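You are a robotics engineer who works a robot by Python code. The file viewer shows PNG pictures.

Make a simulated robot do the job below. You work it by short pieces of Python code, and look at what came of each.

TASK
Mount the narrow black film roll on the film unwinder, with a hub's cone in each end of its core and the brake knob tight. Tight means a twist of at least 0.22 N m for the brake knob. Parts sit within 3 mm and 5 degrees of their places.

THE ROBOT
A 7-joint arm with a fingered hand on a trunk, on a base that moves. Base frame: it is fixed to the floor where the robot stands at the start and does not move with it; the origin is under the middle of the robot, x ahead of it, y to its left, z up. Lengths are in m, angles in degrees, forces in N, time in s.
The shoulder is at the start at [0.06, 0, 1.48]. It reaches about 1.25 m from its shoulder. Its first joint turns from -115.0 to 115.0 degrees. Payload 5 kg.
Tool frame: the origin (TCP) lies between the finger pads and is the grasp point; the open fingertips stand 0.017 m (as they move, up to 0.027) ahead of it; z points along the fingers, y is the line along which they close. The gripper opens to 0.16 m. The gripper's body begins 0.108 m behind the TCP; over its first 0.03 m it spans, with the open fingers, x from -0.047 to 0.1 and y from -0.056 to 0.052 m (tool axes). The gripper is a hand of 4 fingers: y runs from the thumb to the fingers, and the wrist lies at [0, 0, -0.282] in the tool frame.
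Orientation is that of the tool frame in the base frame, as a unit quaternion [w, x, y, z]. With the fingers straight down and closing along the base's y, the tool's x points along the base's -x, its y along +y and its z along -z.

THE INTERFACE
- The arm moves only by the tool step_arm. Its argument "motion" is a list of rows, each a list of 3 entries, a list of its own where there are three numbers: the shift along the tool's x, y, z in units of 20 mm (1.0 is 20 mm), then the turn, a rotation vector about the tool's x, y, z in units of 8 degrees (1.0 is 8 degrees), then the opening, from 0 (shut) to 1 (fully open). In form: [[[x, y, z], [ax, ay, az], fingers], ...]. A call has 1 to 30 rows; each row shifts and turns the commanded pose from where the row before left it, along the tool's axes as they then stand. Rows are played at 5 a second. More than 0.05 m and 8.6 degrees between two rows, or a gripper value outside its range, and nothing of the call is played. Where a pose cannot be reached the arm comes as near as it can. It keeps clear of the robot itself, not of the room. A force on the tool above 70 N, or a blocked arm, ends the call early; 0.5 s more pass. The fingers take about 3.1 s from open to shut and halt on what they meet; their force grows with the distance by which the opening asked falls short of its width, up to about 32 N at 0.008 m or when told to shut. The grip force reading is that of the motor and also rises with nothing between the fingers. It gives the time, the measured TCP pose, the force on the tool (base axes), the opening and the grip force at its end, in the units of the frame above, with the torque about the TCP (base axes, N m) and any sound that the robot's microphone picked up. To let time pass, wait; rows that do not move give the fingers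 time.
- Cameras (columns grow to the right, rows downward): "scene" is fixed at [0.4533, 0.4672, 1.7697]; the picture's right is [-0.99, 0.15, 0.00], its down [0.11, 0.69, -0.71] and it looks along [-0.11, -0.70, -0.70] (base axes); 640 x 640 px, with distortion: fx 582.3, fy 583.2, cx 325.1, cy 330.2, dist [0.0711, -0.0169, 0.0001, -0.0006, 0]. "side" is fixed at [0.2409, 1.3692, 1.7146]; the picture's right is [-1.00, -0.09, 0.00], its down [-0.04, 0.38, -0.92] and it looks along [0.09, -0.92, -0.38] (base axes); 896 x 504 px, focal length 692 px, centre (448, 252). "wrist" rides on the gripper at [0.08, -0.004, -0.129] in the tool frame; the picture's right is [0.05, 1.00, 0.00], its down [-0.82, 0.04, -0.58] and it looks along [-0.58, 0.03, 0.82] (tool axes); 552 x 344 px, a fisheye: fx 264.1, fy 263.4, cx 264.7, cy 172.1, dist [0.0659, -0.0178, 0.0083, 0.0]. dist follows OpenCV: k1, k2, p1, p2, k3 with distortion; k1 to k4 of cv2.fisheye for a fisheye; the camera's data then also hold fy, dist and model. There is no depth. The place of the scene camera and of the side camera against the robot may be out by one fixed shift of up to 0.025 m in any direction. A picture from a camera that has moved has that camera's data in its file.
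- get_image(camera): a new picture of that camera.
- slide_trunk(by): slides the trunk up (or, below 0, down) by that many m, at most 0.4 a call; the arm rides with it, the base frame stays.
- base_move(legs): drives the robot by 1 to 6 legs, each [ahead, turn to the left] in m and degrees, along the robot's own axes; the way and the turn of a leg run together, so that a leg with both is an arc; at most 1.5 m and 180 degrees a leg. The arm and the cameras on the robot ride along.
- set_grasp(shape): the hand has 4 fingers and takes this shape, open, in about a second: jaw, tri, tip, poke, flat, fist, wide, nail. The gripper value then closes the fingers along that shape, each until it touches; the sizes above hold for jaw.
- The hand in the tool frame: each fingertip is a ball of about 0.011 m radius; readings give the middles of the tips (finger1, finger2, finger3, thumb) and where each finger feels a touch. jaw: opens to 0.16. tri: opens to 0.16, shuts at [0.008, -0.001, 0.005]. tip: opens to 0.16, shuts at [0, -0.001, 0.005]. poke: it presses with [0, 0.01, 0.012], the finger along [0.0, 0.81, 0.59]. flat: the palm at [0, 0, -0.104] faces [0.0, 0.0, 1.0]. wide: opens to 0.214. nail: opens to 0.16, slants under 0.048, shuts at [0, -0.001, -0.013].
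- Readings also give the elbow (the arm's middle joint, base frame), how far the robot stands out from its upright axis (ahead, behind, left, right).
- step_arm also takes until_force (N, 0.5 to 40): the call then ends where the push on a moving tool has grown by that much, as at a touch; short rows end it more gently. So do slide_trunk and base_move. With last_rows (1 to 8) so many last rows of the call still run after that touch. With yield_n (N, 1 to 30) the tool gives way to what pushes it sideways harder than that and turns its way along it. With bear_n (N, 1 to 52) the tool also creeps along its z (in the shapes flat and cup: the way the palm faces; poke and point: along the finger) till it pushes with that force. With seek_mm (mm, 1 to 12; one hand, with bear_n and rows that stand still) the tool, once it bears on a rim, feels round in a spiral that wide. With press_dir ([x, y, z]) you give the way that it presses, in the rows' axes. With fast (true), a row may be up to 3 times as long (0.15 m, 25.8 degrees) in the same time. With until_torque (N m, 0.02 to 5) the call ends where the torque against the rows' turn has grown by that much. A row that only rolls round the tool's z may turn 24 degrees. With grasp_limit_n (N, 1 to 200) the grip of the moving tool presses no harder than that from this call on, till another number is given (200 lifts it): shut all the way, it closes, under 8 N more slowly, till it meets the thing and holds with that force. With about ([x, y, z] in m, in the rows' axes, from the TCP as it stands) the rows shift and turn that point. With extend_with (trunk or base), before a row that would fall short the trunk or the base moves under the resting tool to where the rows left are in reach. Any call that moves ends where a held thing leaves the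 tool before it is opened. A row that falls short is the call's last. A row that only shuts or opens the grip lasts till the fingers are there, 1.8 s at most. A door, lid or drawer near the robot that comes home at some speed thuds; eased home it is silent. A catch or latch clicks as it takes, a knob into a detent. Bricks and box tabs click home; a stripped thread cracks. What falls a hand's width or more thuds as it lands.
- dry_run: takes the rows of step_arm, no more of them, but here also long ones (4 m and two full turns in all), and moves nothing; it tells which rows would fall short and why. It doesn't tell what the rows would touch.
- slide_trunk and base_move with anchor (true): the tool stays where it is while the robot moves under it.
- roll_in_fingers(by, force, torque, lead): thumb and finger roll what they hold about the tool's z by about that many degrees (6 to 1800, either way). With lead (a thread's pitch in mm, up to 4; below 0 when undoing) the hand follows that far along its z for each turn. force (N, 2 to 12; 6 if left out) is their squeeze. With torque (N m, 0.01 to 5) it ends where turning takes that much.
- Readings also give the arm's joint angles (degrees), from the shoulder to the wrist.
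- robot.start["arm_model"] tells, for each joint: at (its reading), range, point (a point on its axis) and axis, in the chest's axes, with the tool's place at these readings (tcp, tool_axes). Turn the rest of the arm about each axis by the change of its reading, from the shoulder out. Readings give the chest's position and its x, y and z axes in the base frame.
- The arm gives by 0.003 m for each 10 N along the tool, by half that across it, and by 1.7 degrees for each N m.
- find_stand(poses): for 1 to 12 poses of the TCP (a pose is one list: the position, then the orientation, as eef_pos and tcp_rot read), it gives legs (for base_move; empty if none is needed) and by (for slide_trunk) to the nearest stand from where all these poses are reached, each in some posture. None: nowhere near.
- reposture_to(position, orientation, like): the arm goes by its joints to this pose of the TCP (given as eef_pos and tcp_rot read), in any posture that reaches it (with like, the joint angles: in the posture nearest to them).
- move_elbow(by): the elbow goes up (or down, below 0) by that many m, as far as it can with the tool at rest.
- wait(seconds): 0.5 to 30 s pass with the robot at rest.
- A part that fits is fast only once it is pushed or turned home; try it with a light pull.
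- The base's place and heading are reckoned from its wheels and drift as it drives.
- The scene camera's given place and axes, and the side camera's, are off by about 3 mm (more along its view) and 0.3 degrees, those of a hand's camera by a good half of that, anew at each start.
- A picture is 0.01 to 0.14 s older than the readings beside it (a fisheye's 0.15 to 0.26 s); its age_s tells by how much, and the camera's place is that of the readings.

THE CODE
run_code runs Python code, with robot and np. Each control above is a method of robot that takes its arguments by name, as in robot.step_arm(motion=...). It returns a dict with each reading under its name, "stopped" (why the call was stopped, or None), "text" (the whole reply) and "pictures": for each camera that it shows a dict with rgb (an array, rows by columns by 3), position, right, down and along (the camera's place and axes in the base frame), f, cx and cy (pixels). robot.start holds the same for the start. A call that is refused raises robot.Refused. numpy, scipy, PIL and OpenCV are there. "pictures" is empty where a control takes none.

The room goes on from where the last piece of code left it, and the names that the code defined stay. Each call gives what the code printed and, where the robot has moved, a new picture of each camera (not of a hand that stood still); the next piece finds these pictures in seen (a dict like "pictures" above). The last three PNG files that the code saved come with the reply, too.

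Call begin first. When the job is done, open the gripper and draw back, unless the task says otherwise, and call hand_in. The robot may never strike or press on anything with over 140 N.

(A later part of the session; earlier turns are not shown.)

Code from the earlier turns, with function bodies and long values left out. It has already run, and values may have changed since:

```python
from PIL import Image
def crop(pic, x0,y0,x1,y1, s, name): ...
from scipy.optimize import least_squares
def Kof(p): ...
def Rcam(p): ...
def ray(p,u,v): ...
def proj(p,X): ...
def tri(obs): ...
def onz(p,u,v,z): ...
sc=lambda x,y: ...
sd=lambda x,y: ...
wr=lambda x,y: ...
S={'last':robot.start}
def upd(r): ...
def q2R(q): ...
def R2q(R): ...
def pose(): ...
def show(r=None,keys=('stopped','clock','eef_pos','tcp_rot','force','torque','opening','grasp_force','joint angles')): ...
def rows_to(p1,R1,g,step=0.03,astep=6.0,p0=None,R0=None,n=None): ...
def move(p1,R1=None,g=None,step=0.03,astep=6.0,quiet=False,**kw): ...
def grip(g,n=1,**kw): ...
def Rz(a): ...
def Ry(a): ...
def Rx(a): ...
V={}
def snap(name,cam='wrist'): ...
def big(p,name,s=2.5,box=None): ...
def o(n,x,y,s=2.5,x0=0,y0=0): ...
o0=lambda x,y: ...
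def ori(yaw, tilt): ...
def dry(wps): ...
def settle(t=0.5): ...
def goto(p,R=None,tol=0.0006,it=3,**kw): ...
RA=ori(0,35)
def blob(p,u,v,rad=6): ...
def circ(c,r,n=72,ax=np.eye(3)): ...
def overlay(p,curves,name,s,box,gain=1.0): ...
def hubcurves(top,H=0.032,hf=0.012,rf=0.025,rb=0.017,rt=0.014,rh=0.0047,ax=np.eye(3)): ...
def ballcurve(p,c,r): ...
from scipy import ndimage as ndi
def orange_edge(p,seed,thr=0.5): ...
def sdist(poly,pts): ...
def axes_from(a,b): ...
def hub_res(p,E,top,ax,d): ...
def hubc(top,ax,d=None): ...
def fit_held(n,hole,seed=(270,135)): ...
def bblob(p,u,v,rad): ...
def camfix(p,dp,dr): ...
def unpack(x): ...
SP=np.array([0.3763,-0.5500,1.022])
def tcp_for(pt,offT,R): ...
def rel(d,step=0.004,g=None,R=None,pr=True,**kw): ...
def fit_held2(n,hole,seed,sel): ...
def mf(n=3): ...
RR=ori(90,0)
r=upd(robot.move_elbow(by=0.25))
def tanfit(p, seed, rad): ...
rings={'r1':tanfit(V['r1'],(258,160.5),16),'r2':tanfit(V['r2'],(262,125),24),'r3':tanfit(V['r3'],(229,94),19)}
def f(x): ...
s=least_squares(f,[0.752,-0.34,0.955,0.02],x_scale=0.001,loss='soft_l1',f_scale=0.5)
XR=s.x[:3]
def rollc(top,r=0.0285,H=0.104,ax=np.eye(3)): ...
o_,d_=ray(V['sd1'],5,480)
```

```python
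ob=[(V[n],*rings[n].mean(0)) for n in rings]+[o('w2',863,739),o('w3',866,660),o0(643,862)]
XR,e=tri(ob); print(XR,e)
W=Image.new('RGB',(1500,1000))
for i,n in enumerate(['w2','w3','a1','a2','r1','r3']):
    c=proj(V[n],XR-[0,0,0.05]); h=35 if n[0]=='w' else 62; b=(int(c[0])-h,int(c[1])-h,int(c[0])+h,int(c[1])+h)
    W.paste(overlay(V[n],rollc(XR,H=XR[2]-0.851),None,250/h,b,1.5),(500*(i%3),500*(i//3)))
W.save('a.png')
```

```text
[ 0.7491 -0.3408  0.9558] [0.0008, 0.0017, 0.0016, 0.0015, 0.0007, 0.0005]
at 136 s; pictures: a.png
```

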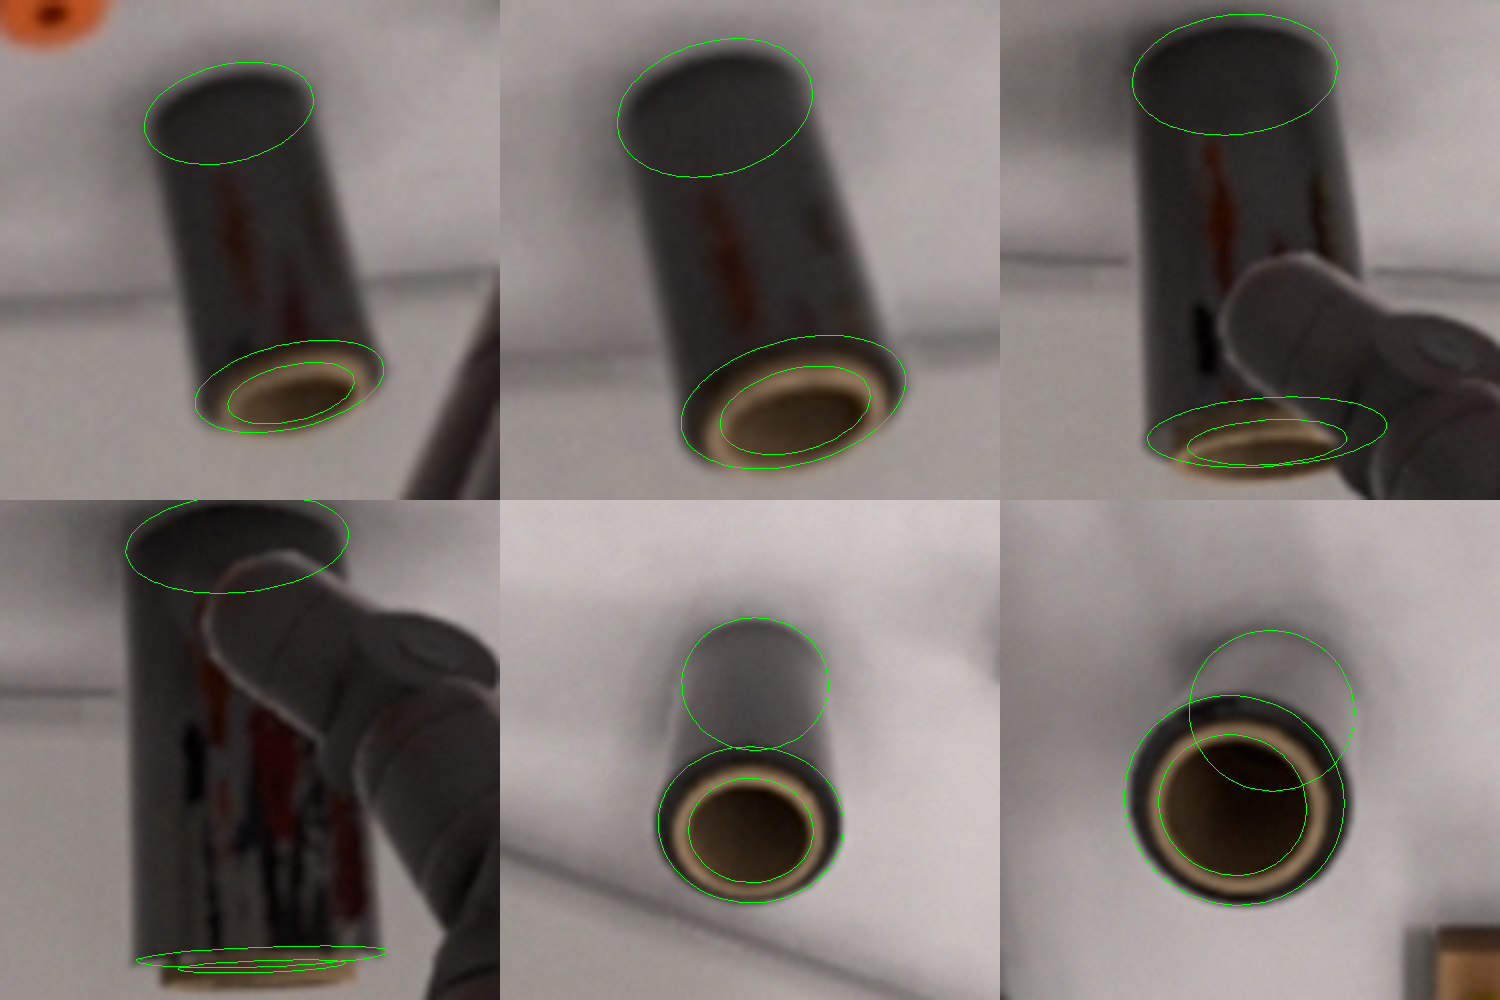

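```python
S['g']=0.55
XR=np.array([0.748,-0.3415,0.960])
goto([0.748,-0.3415,1.0],RR,step=0.02,it=2); snap('r4')
ring=tanfit(V['r4'],proj(V['r4'],XR),30)
s=least_squares(lambda x: sdist(proj(V['r4'],circ([x[0],x[1],0.960],x[2])),ring),[0.748,-0.3415,0.02],x_scale=0.001,loss='soft_l1',f_scale=0.5); print(s.x,np.sqrt(np.mean(s.fun**2)))
overlay(V['r4'],rollc(np.array([s.x[0],s.x[1],0.96]),H=0.105),'a.png',4,(130,30,410,230),1.3)
```

```text
goto [ 0.7488 -0.3414  0.9999] err [ 0.8  0.1 -0.1] n 1 F [0.0, 0.33, 0.51] J [18.8, 67.0, -12.0, 79.8, 19.7, 35.1, 139.9]
[ 0.7479 -0.341   0.0205] 0.1544694218986427
at 140 s; pictures: scene, wrist, side, a.png
```

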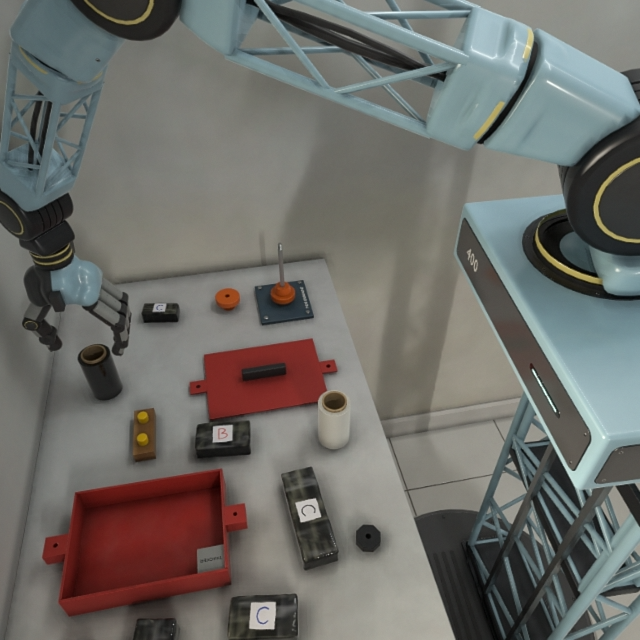

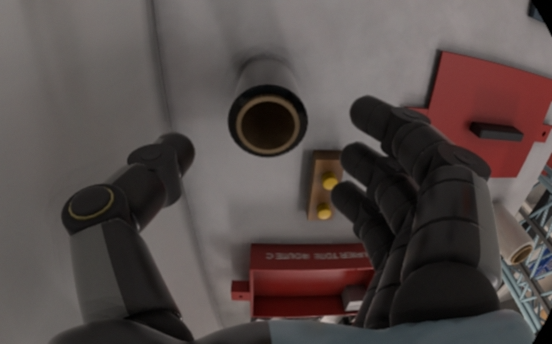

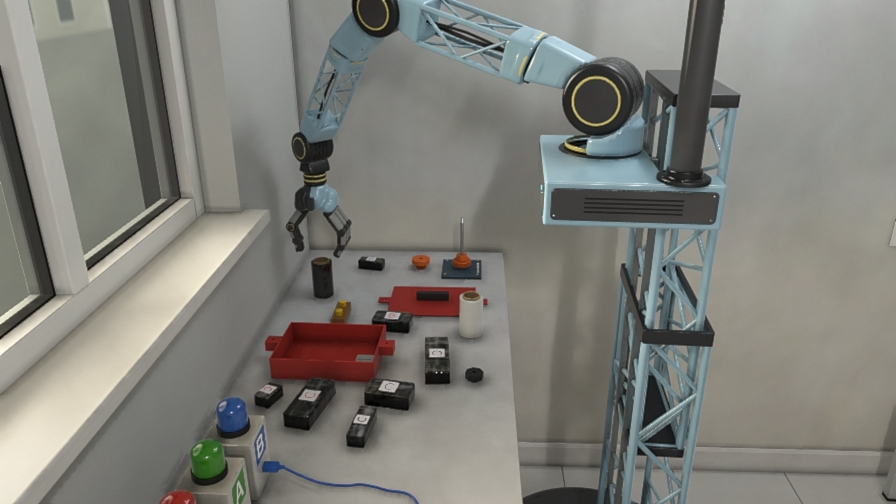

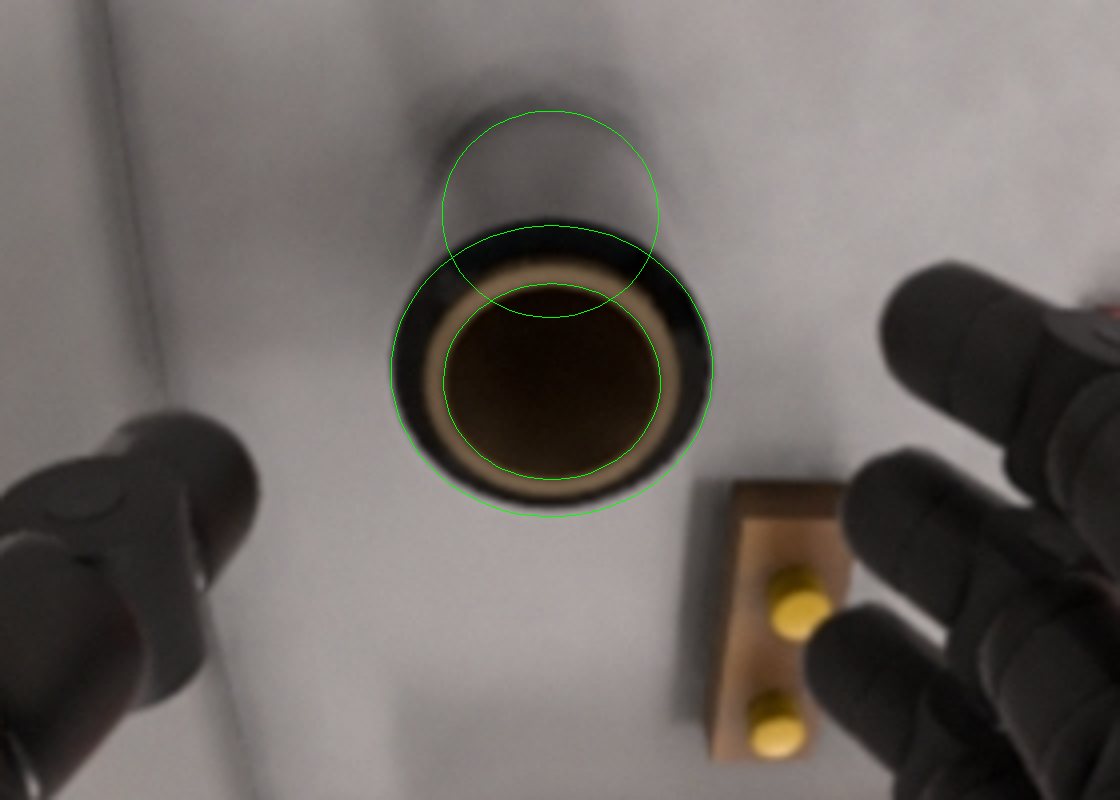

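```python
r=rel([-0.0008,0.0004,-0.065],step=0.008,R=RR,until_force=5); settle(); snap('r5')
r=grip(0.0,3,grasp_limit_n=20); print(r['text']); snap('r6')
r=rel([0,0,0.025],step=0.006,R=RR); r=settle(); print(r['text']); snap('r7')
W=Image.new('RGB',(1680,700))
for i,n in enumerate(['r5','r6','r7']): W.paste(overlay(V[n],rollc(np.array([0.7479,-0.341,0.96+(0.025 if n=='r7' else 0)]),H=0.105),None,3.5,(190,50,350,250),1.6),(560*i,0))
W.save('a.png')
```

```text
rel: stopped None pos [0.7481, -0.3416, 0.9358] F [0.2, 0.0, 0.5] T [-0.03, 0.01, 0.02] open 0.0876 0.0
clock: 146.4
eef_pos: [0.7478, -0.342, 0.9354]
tcp_rot: [-0.001, 0.709, -0.705, 0.001]
force: [0.0, -1.6, 1.1]
mean force: [0.22, 0.19, 0.17]
torque: [0.01, 0.04, 0.02]
opening: 0.0445
grasp_force: 0.0
shape: jaw
fingertips: [[0.0299, 0.0237, 0.0064], [0.0001, 0.037, 0.0068], [-0.03, 0.0216, 0.0058], [0.0004, -0.0412, 0.0043]]
touch: [[0.0234, 0.0189, 0.0066], -, -, [0.0003, -0.0299, 0.0034]]
joint angles: [19.8, 73.2, -10.7, 76.0, 19.5, 32.5, 140.2]
elbow: [0.5189, -0.1728, 1.5868]
joints allow a turn about the tool's z of: [50.0, -360.0]
trunk travel left (down, up): [-0.835, 0.155]
robot x, y, heading: [0.0012, -0.0038, 0.3]
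stands out: [0.835, 0.31, 0.35, 0.448]
chest position: [-0.0007, -0.001, 1.479]
chest axes: [[1.0, 0.0, -0.0001], [0.0, 1.0, 0.0001], [0.0001, -0.0001, 1.0]]
rel: stopped None pos [0.7483, -0.3414, 0.961] F [0.3, -0.4, -1.5] T [0.01, 0.02, 0.02] open 0.0393 20.2
clock: 148.4
eef_pos: [0.7482, -0.3415, 0.961]
tcp_rot: [-0.002, 0.709, -0.705, 0.001]
force: [0.4, 0.1, -1.9]
mean force: [0.06, 0.19, -1.74]
torque: [0.0, -0.01, -0.01]
opening: 0.0392
grasp_force: 20.5
shape: jaw
fingertips: [[0.0299, 0.0237, 0.0064], [0.0003, 0.0341, 0.0064], [-0.0305, 0.0115, 0.0068], [0.0001, -0.0386, 0.0045]]
touch: [[0.0241, 0.0191, 0.0059], [0.0001, 0.0262, 0.0053], [-0.0233, 0.0069, 0.0069], [0.0001, -0.0297, 0.0048]]
joint angles: [19.4, 70.7, -11.2, 77.6, 19.6, 33.4, 140.0]
elbow: [0.5132, -0.1701, 1.6056]
trunk travel left (down, up): [-0.835, 0.155]
robot x, y, heading: [0.0012, -0.0038, 0.3]
stands out: [0.836, 0.31, 0.35, 0.448]
chest position: [-0.0005, -0.0011, 1.479]
chest axes: [[1.0, 0.0, -0.0002], [0.0, 1.0, 0.0001], [0.0002, -0.0001, 1.0]]
at 148 s; pictures: scene, wrist, side, a.png
```

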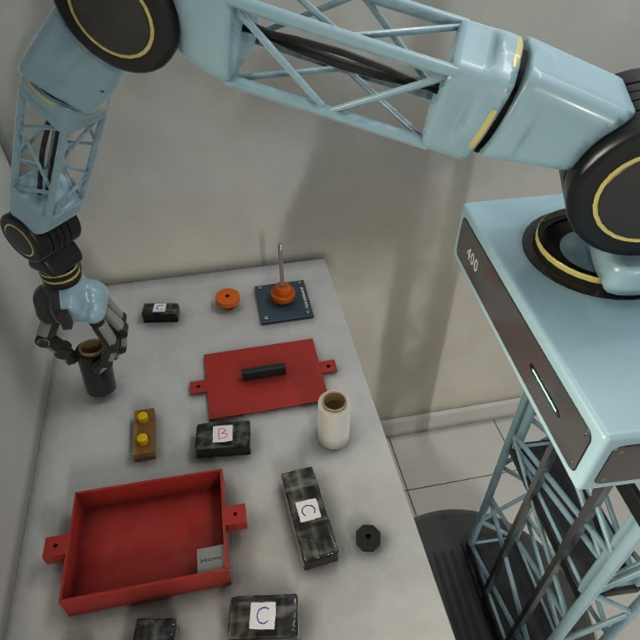

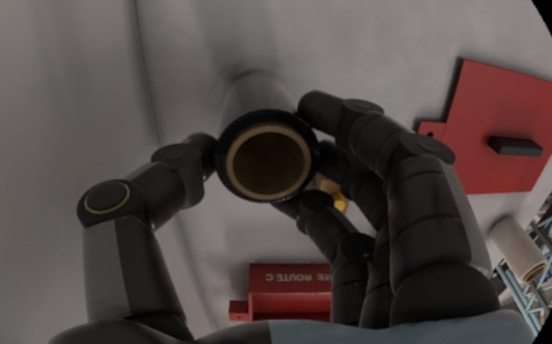

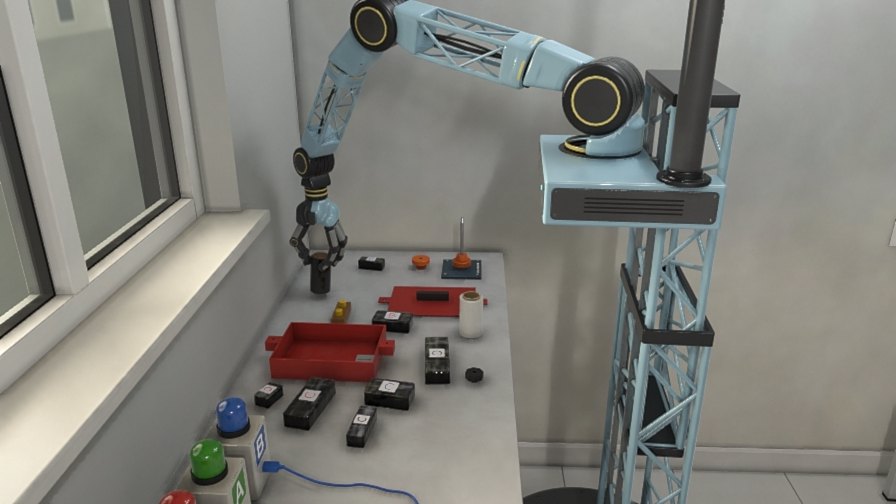

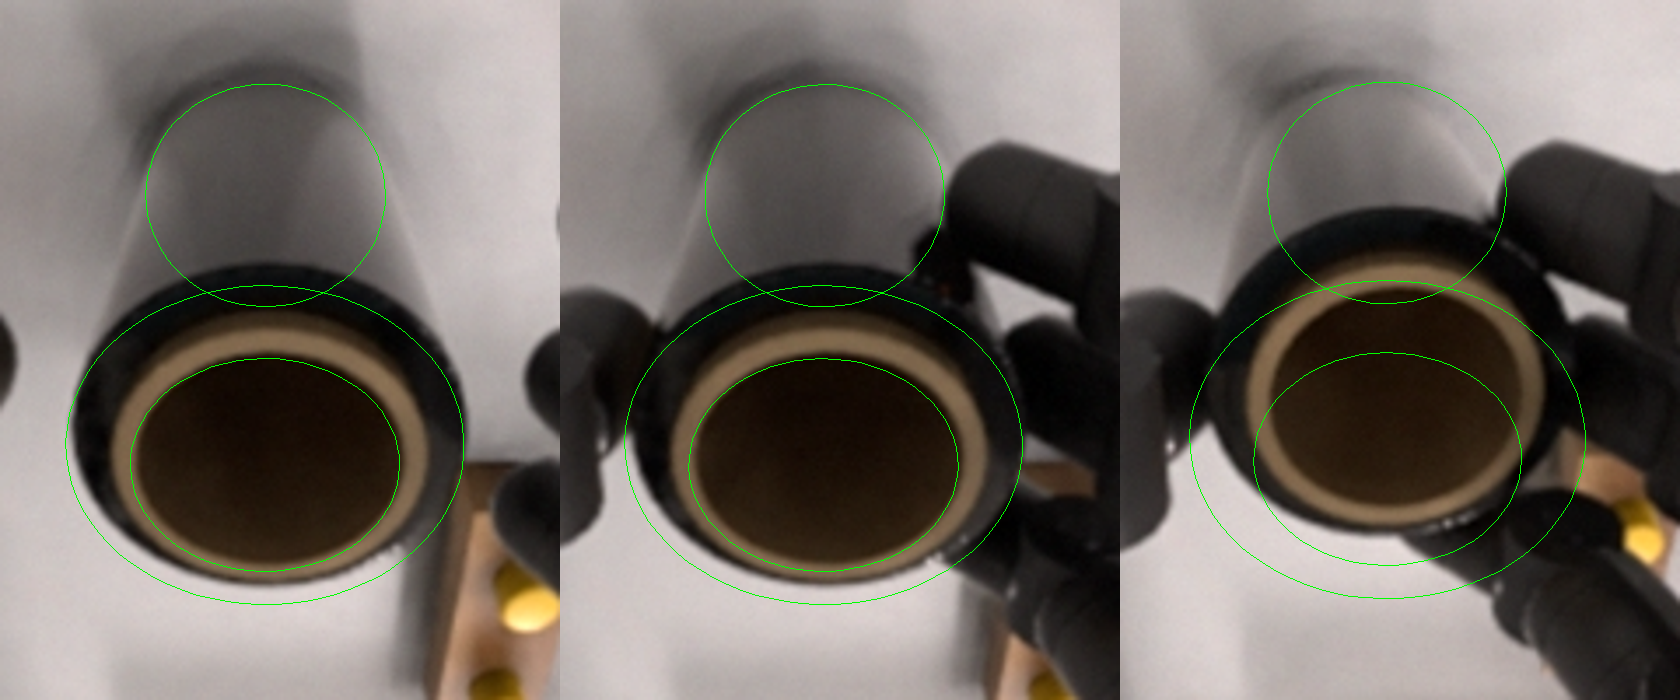

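```python
r=rel([0,0,-0.03],step=0.0015,R=RR,until_force=3.5); print(mf())
r=grip(0.36,2); print(r['opening'],r['force']); r=grip(0.55,2); r=settle(1); snap('r8'); print(r['text'])
def ringfit(n,z,rad):
    ring=tanfit(V[n],proj(V[n],np.array([XR[0],XR[1],z])),rad)
    s=least_squares(lambda x: sdist(proj(V[n],circ([x[0],x[1],z],x[2])),ring),[0.748,-0.3415,0.02],x_scale=0.001,loss='soft_l1',f_scale=0.5); return s.x,np.sqrt(np.mean(s.fun**2))
print(ringfit('r5',0.96,39)); x,e=ringfit('r8',0.96,37); print(x,e)
overlay(V['r8'],rollc(np.array([x[0],x[1],0.96]),H=0.105),'a.png',4,(130,30,410,230),1.5)
```

```text
rel: stopped stopped in row 11: the force on the tool changed by as much as was asked; the commanded pose now lies on the row's line, as far along as the tool got pos [0.7474, -0.3413, 0.9485] F [-0.3, -0.2, -1.0] T [-0.03, -0.03, 0.02] open 0.0392 20.2
[ 0.14 -0.03  0.26]
0.0625 [-0.1, 0.7, -0.3]
clock: 159.5
eef_pos: [0.7473, -0.3414, 0.9485]
tcp_rot: [-0.002, 0.709, -0.705, 0.001]
force: [-0.3, -0.5, 0.7]
mean force: [0.07, 0.07, -0.08]
torque: [0.0, -0.01, -0.04]
opening: 0.0879
grasp_force: 0.1
shape: jaw
fingertips: [[0.0299, 0.0548, 0.0062], [0.0003, 0.0532, 0.0065], [-0.0302, 0.0536, 0.0055], [-0.0002, -0.0568, 0.0041]]
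joint angles: [19.5, 71.9, -11.1, 76.8, 19.9, 33.0, 139.9]
elbow: [0.5178, -0.1706, 1.5962]
trunk travel left (down, up): [-0.834, 0.156]
robot x, y, heading: [0.0012, -0.0038, 0.3]
stands out: [0.842, 0.31, 0.35, 0.449]
chest position: [-0.0006, -0.001, 1.479]
chest axes: [[1.0, 0.0, -0.0001], [0.0, 1.0, 0.0001], [0.0001, -0.0001, 1.0]]
(array([ 0.7472, -0.3423,  0.0204]), np.float64(0.1955464711751068))
[ 0.753  -0.3381  0.0205] 0.15373481250218823
at 159 s; pictures: scene, wrist, side, a.png
```

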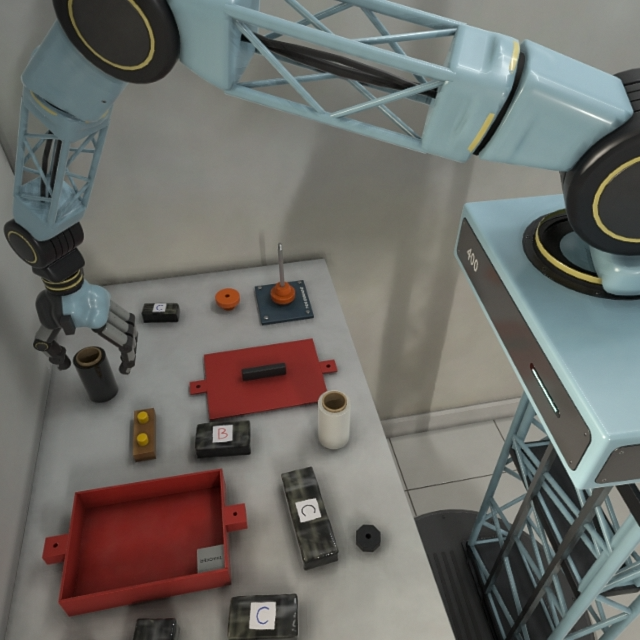

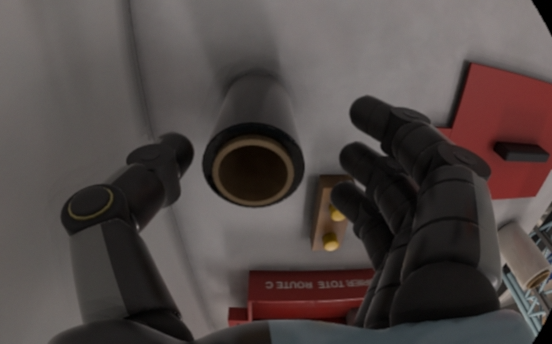

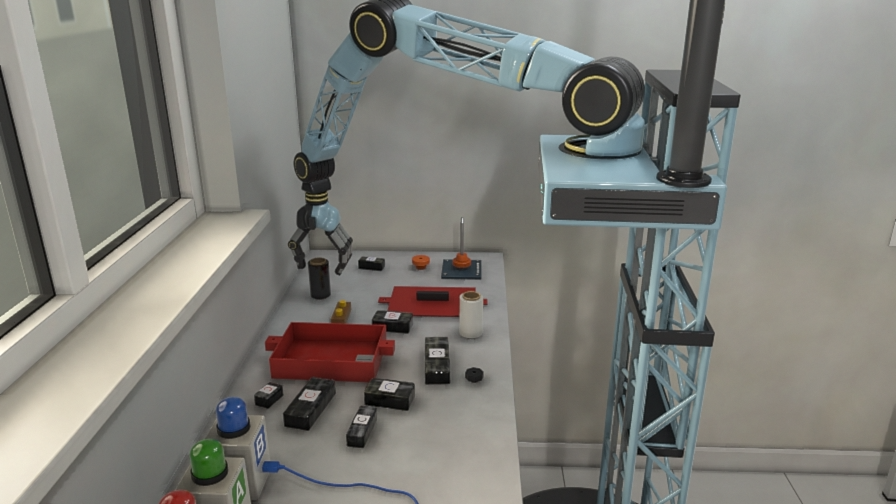

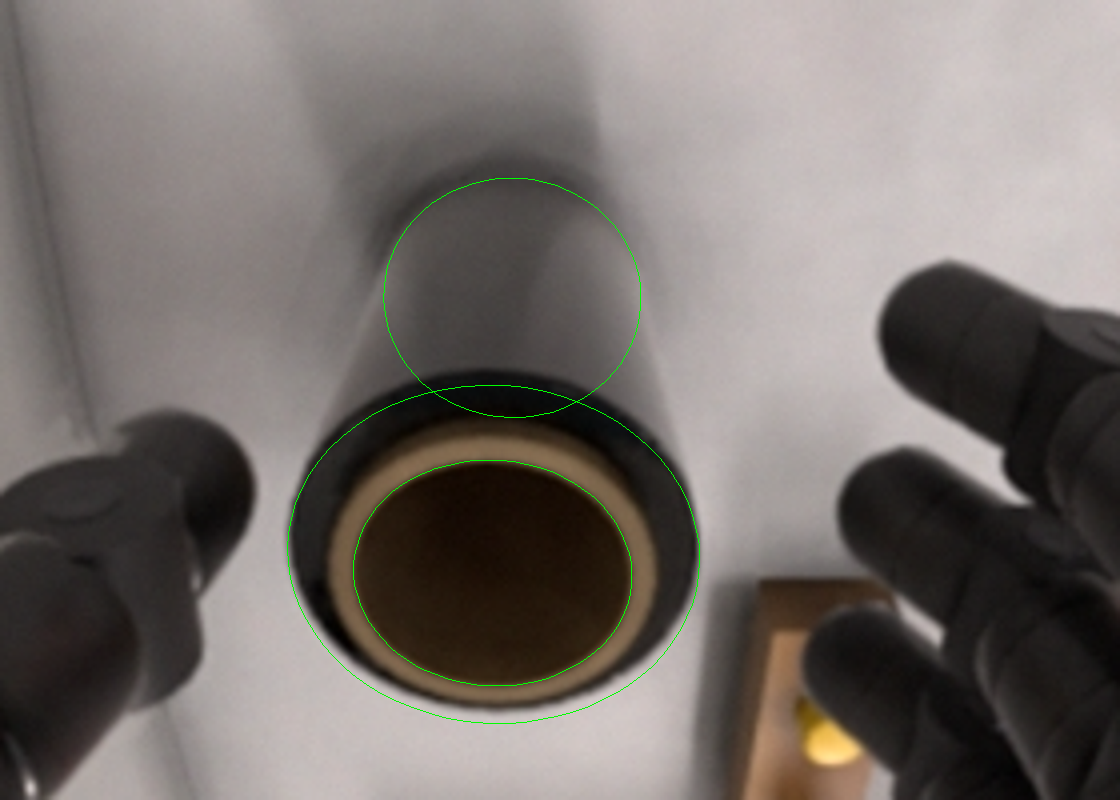

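```python
p,R=pose()
r=rel([0.7528-p[0],-0.3388-p[1],0.930-p[2]],step=0.004,R=RR,until_force=5); settle(); snap('r9'); print(ringfit('r9',0.96,40),pose()[0])
def close(limit,maxn=8):
    for i in range(maxn):
        r=grip(0.0,3,grasp_limit_n=limit)
        if r['grasp_force']>0.85*limit: break
    r=grip(0.0,3); return r
r=close(20); print(r['text']); snap('r10')
r=rel([0,0,0.025],step=0.006,R=RR); r=settle(); print(r['text']); snap('r11')
W=Image.new('RGB',(1680,700))
for i,n in enumerate(['r9','r10','r11']): W.paste(overlay(V[n],rollc(np.array([0.753,-0.3381,0.96+(0.025 if n=='r11' else 0)]),H=0.105),None,3.5,(190,50,350,250),1.6),(560*i,0))
W.save('a.png')
```

```text
rel: stopped None pos [0.7527, -0.3388, 0.9305] F [-0.2, 0.1, -1.4] T [-0.02, 0.0, 0.0] open 0.0879 0.0
(array([ 0.7538, -0.3368,  0.0206]), np.float64(0.17797197738393533)) [ 0.7529 -0.3388  0.9305]
clock: 165.7
eef_pos: [0.7529, -0.3389, 0.9302]
tcp_rot: [-0.001, 0.709, -0.705, 0.001]
force: [0.2, 1.0, -0.5]
mean force: [0.12, -0.02, 0.06]
torque: [-0.03, -0.02, -0.01]
opening: 0.0401
grasp_force: 19.8
shape: jaw
fingertips: [[0.0304, 0.0197, 0.0059], [0.0006, 0.033, 0.0058], [-0.0307, 0.011, 0.0076], [-0.0001, -0.0425, 0.0045]]
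touch: [[0.023, 0.0152, 0.0059], [0.0003, 0.0237, 0.0056], [-0.0229, 0.008, 0.0067], [-0.0003, -0.0316, 0.0041]]
joint angles: [19.2, 74.1, -11.2, 74.8, 20.2, 32.9, 140.3]
elbow: [0.5233, -0.1715, 1.5735]
joints allow a turn about the tool's z of: [50.0, -360.0]
trunk travel left (down, up): [-0.834, 0.156]
robot x, y, heading: [0.0012, -0.0038, 0.3]
stands out: [0.842, 0.31, 0.35, 0.445]
chest position: [-0.0005, -0.001, 1.479]
chest axes: [[1.0, 0.0, -0.0002], [0.0, 1.0, 0.0001], [0.0002, -0.0001, 1.0]]
rel: stopped None pos [0.7511, -0.3398, 0.9547] F [0.0, 0.0, -0.9] T [0.02, 0.0, -0.01] open 0.0398 19.7
clock: 167.6
eef_pos: [0.7512, -0.3399, 0.9544]
tcp_rot: [-0.002, 0.709, -0.705, 0.001]
force: [0.9, 1.0, -0.9]
mean force: [0.29, 0.29, -1.53]
torque: [0.02, 0.02, -0.02]
opening: 0.0398
grasp_force: 19.6
shape: jaw
fingertips: [[0.0304, 0.0197, 0.0059], [0.0006, 0.033, 0.0058], [-0.0307, 0.011, 0.0076], [-0.0001, -0.0425, 0.0045]]
touch: [[0.0231, 0.0156, 0.0061], [-0.0005, 0.0233, 0.0057], [-0.0236, 0.0081, 0.0071], [-0.0003, -0.0319, 0.0045]]
joint angles: [19.0, 71.6, -11.6, 76.6, 20.3, 33.7, 140.0]
elbow: [0.5184, -0.1642, 1.5975]
trunk travel left (down, up): [-0.834, 0.156]
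robot x, y, heading: [0.0012, -0.0038, 0.3]
stands out: [0.841, 0.31, 0.35, 0.447]
chest position: [-0.0005, -0.0011, 1.479]
chest axes: [[1.0, 0.0, -0.0002], [0.0, 1.0, 0.0001], [0.0002, -0.0001, 1.0]]
at 168 s; pictures: scene, wrist, side, a.png
```

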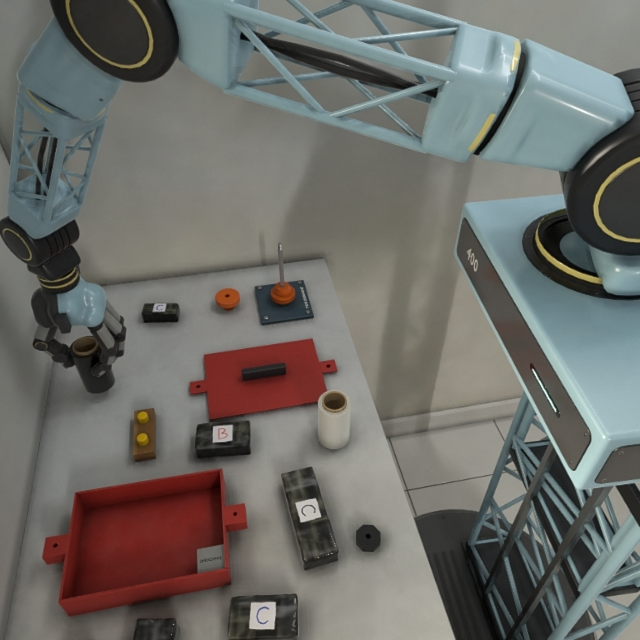

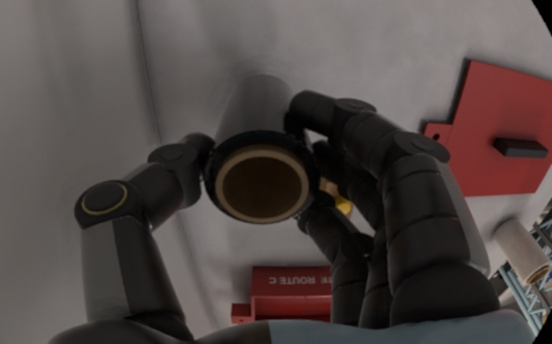

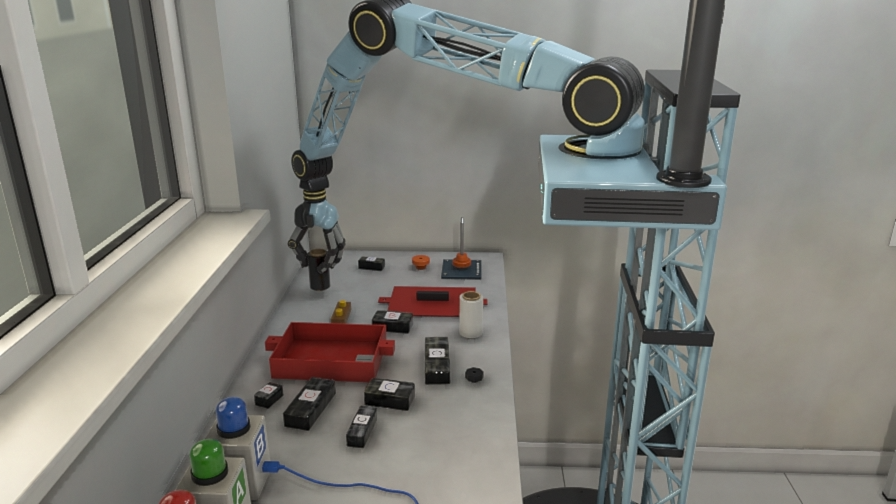

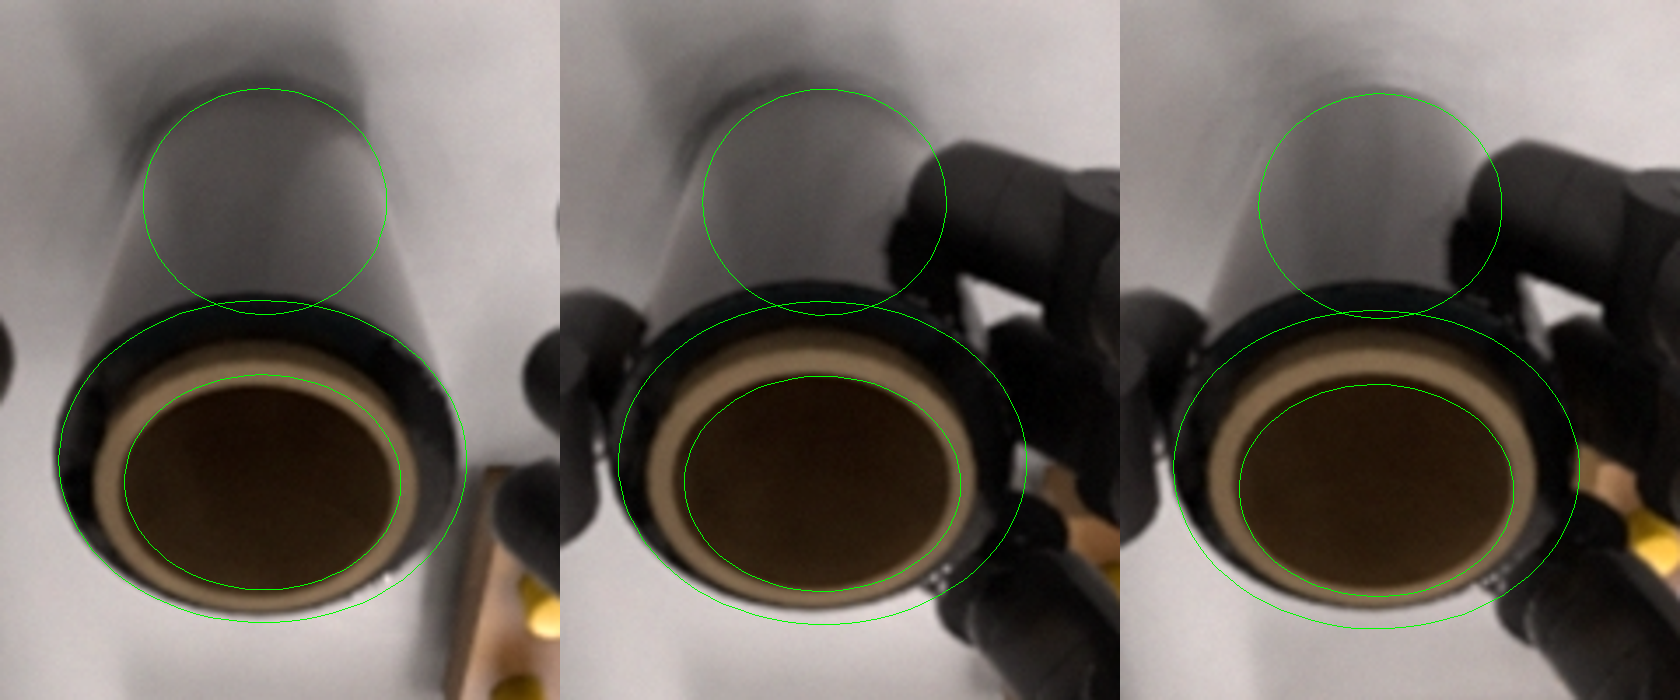

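```python
def ring3(n,guess,rad):
    ring=tanfit(V[n],proj(V[n],guess),rad)
    s=least_squares(lambda x: sdist(proj(V[n],circ(x[:3],0.0205)),ring),guess,x_scale=0.001,loss='soft_l1',f_scale=0.5); return s.x,np.sqrt(np.mean(s.fun**2))
for n in ('r9','r10','r11'):
    t,R=V[n]['tcp']; x,e=ring3(n,t+[0.001,0.001,0.03],41); print(n,R.T@(x-t),e)
RS=ori(30,0)
move([0.73,-0.345,1.13],RR,step=0.02)
move([0.45,-0.52,1.13],RS,step=0.02,astep=4); show()
rollbotT=np.array([-0.001,-0.0015,0.080])
goto(tcp_for([SP[0],SP[1],1.045],rollbotT,RS),RS,step=0.015,it=2); snap('r12'); snap('sd2','side'); snap('sc2','scene')
t,R=V['r12']['tcp']; x,e=ring3('r12',t+[0.001,0.001,0.03],41); print(R.T@(x-t),e,S['last']['text'])
big(V['sd2'],'a.png',7,(400,150,520,290)); big(V['sc2'],'b.png',6,(210,160,350,330))
```

```text
r9 [-0.0016 -0.001  -0.0301] 0.2581539869272829
r10 [ 0.0002 -0.0017 -0.0306] 0.2546649052141349
r11 [ 0.0005 -0.0026 -0.0314] 0.2517219072907358
move: stopped None pos [ 0.732  -0.3433  1.1302] err mm [2.  1.7 0.2] ang 0.27 F [-0.1, 0.1, -1.7]
move: stopped None pos [ 0.4502 -0.521   1.1323] err mm [ 0.2 -1.   2.3] ang 0.2 F [0.1, 0.5, -1.7]
{'stopped': None, 'clock': 173.7, 'eef_pos': [0.4502, -0.521, 1.1323], 'tcp_rot': [0.0, -0.257, 0.966, 0.0], 'force': [0.1, 0.5, -1.7], 'torque': [0.02, -0.01, 0.01], 'opening': 0.0395, 'grasp_force': 20.0, 'joint angles': [34.0, 49.1, -25.2, 105.0, 35.2, 33.8, 158.7]}
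goto [ 0.3743 -0.5509  1.1235] err [-0.384 -1.699 -1.5  ] n 1 F [-0.1, 0.07, -1.44] J [42.3, 48.6, -23.4, 107.1, 34.7, 32.0, 150.7]
[ 0.0062 -0.0019 -0.044 ] 4.753194746081867 clock: 178.0
eef_pos: [0.3743, -0.5509, 1.1235]
tcp_rot: [0.0, -0.262, 0.965, 0.004]
force: [0.9, 0.2, -1.1]
mean force: [-0.1, 0.07, -1.44]
torque: [0.02, 0.04, -0.02]
opening: 0.0402
grasp_force: 20.2
shape: jaw
fingertips: [[0.0296, 0.0194, 0.005], [0.0004, 0.0324, 0.0059], [-0.0296, 0.0126, 0.0081], [0.0001, -0.0408, 0.0039]]
touch: [[0.0239, 0.0151, 0.0063], [-0.0006, 0.0245, 0.0064], [-0.0227, 0.0074, 0.0065], [-0.001, -0.0329, 0.0037]]
joint angles: [42.3, 48.6, -23.4, 107.1, 34.7, 32.0, 150.7]
elbow: [0.3462, -0.2825, 1.7798]
trunk travel left (down, up): [-0.834, 0.156]
robot x, y, heading: [0.0012, -0.0038, 0.3]
stands out: [0.445, 0.31, 0.35, 0.636]
chest position: [0.0009, -0.001, 1.4799]
chest axes: [[1.0, 0.0, -0.0001], [0.0, 1.0, 0.0001], [0.0001, -0.0001, 1.0]]
at 178 s; pictures: scene, wrist, side, a.png, b.png
```

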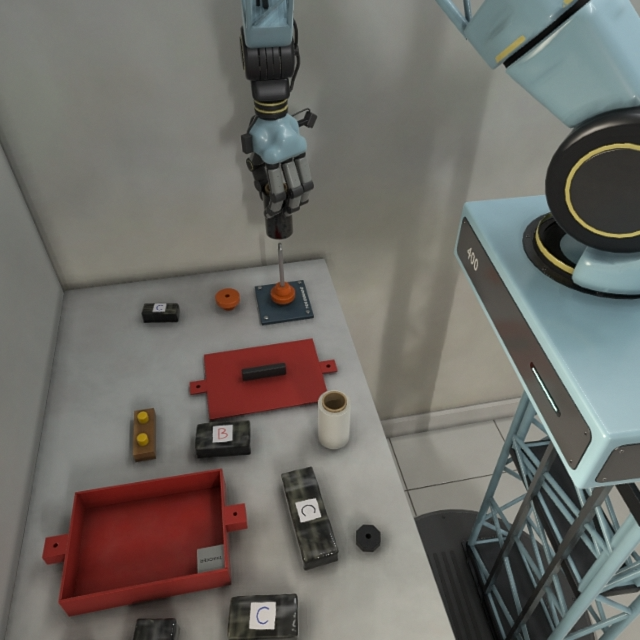

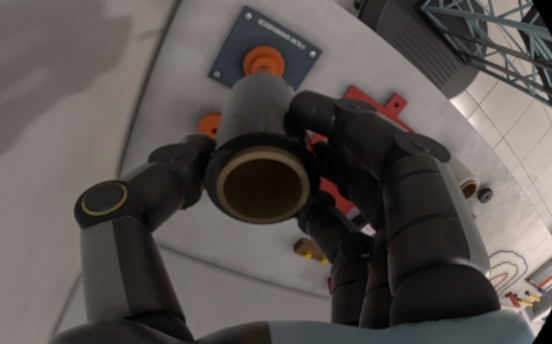

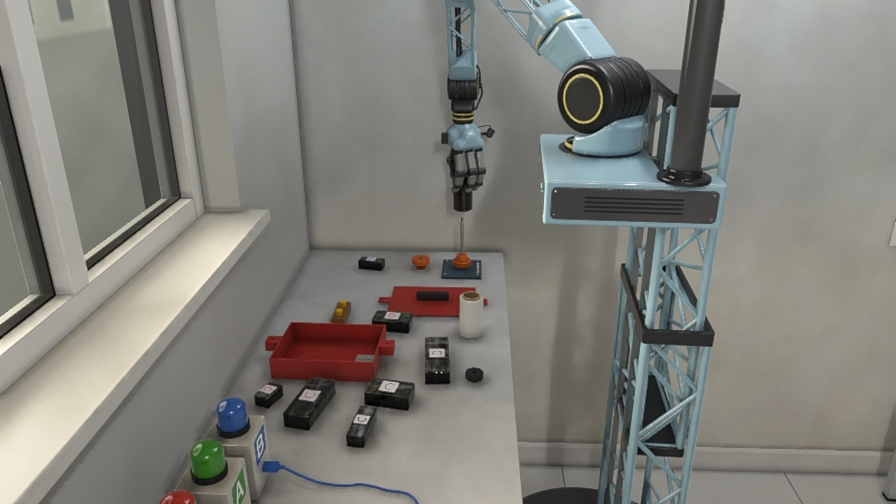

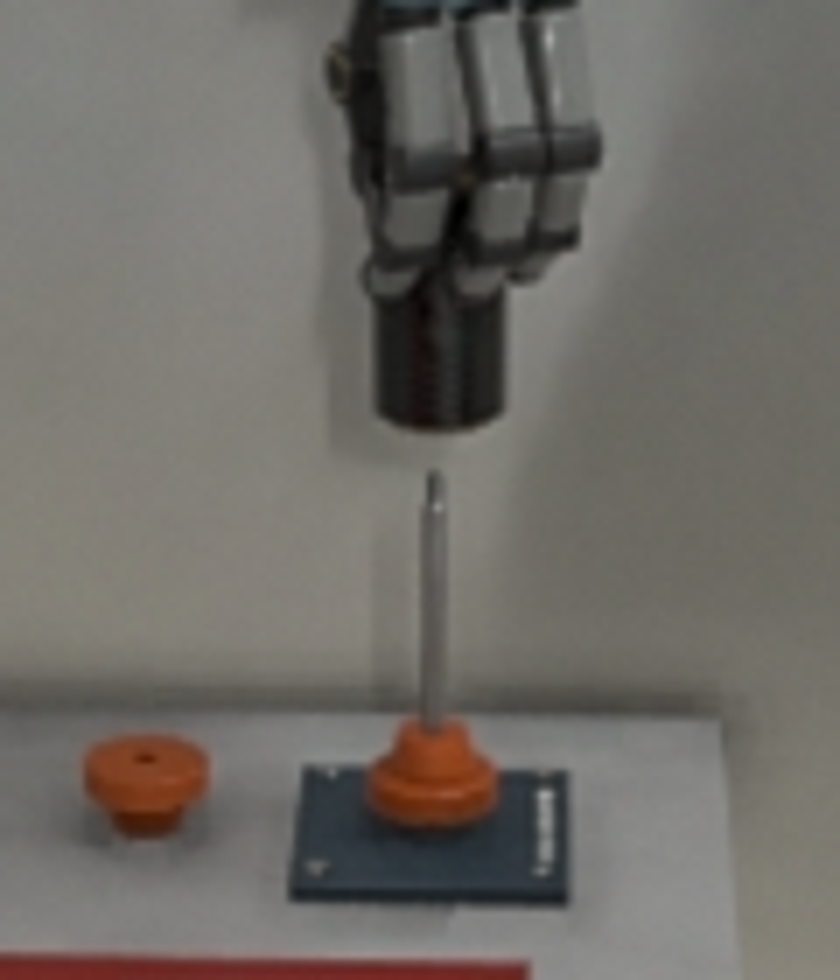

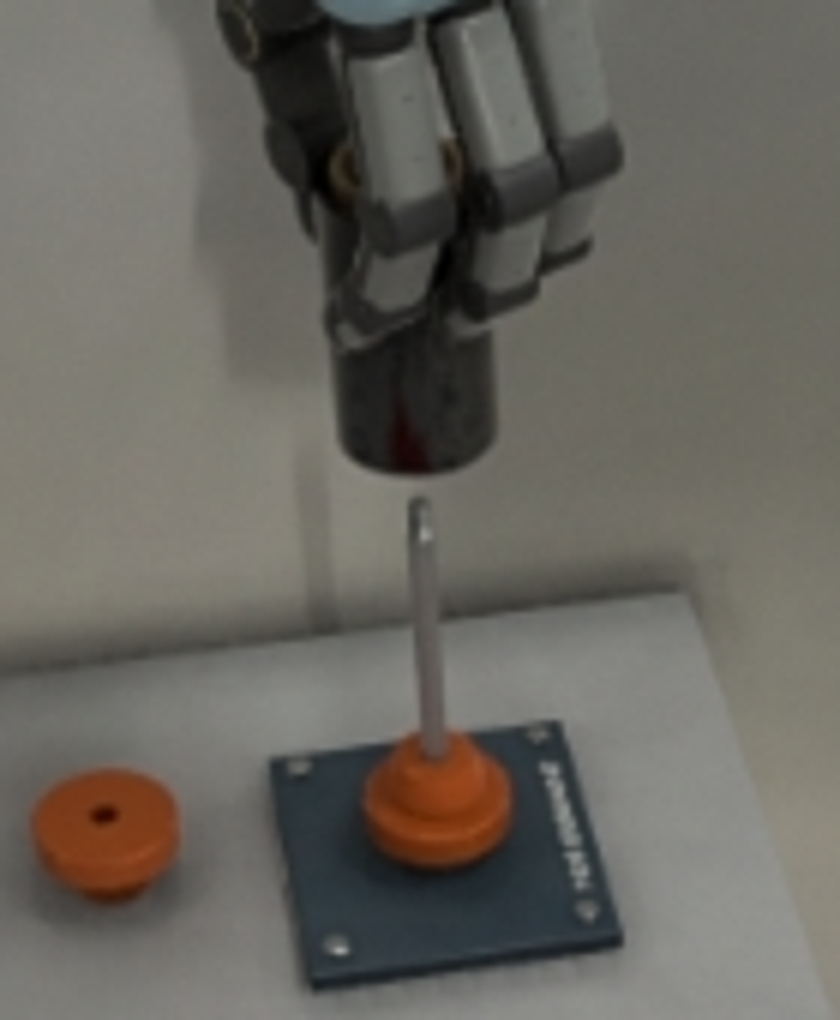

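```python
rel([0.0015,0.0012,-0.01],R=RS)
r=rel([0,0,-0.118],step=0.005,R=RS,until_force=4); r=settle(); print(r['eef_pos'],r.get('mean force'))
snap('r13'); snap('sd3','side'); snap('sc3','scene')
big(V['sd3'],'a.png',10,(420,190,500,290)); big(V['sc3'],'b.png',9,(235,215,335,330)); overlay(V['r13'],[],'c.png',6,(190,30,350,230),1.5)
```

```text
rel: stopped None pos [0.376, -0.5503, 1.1145] F [0.4, -0.4, -1.7] T [0.02, 0.03, -0.01] open 0.0402 19.7
rel: stopped None pos [0.3768, -0.5509, 0.9965] F [0.4, 0.3, -1.6] T [-0.03, 0.03, -0.02] open 0.0402 20.1
[0.3766, -0.5508, 0.9968] [-0.04, 0.06, -1.2]
at 185 s; pictures: scene, wrist, side, a.png, b.png, c.png
```

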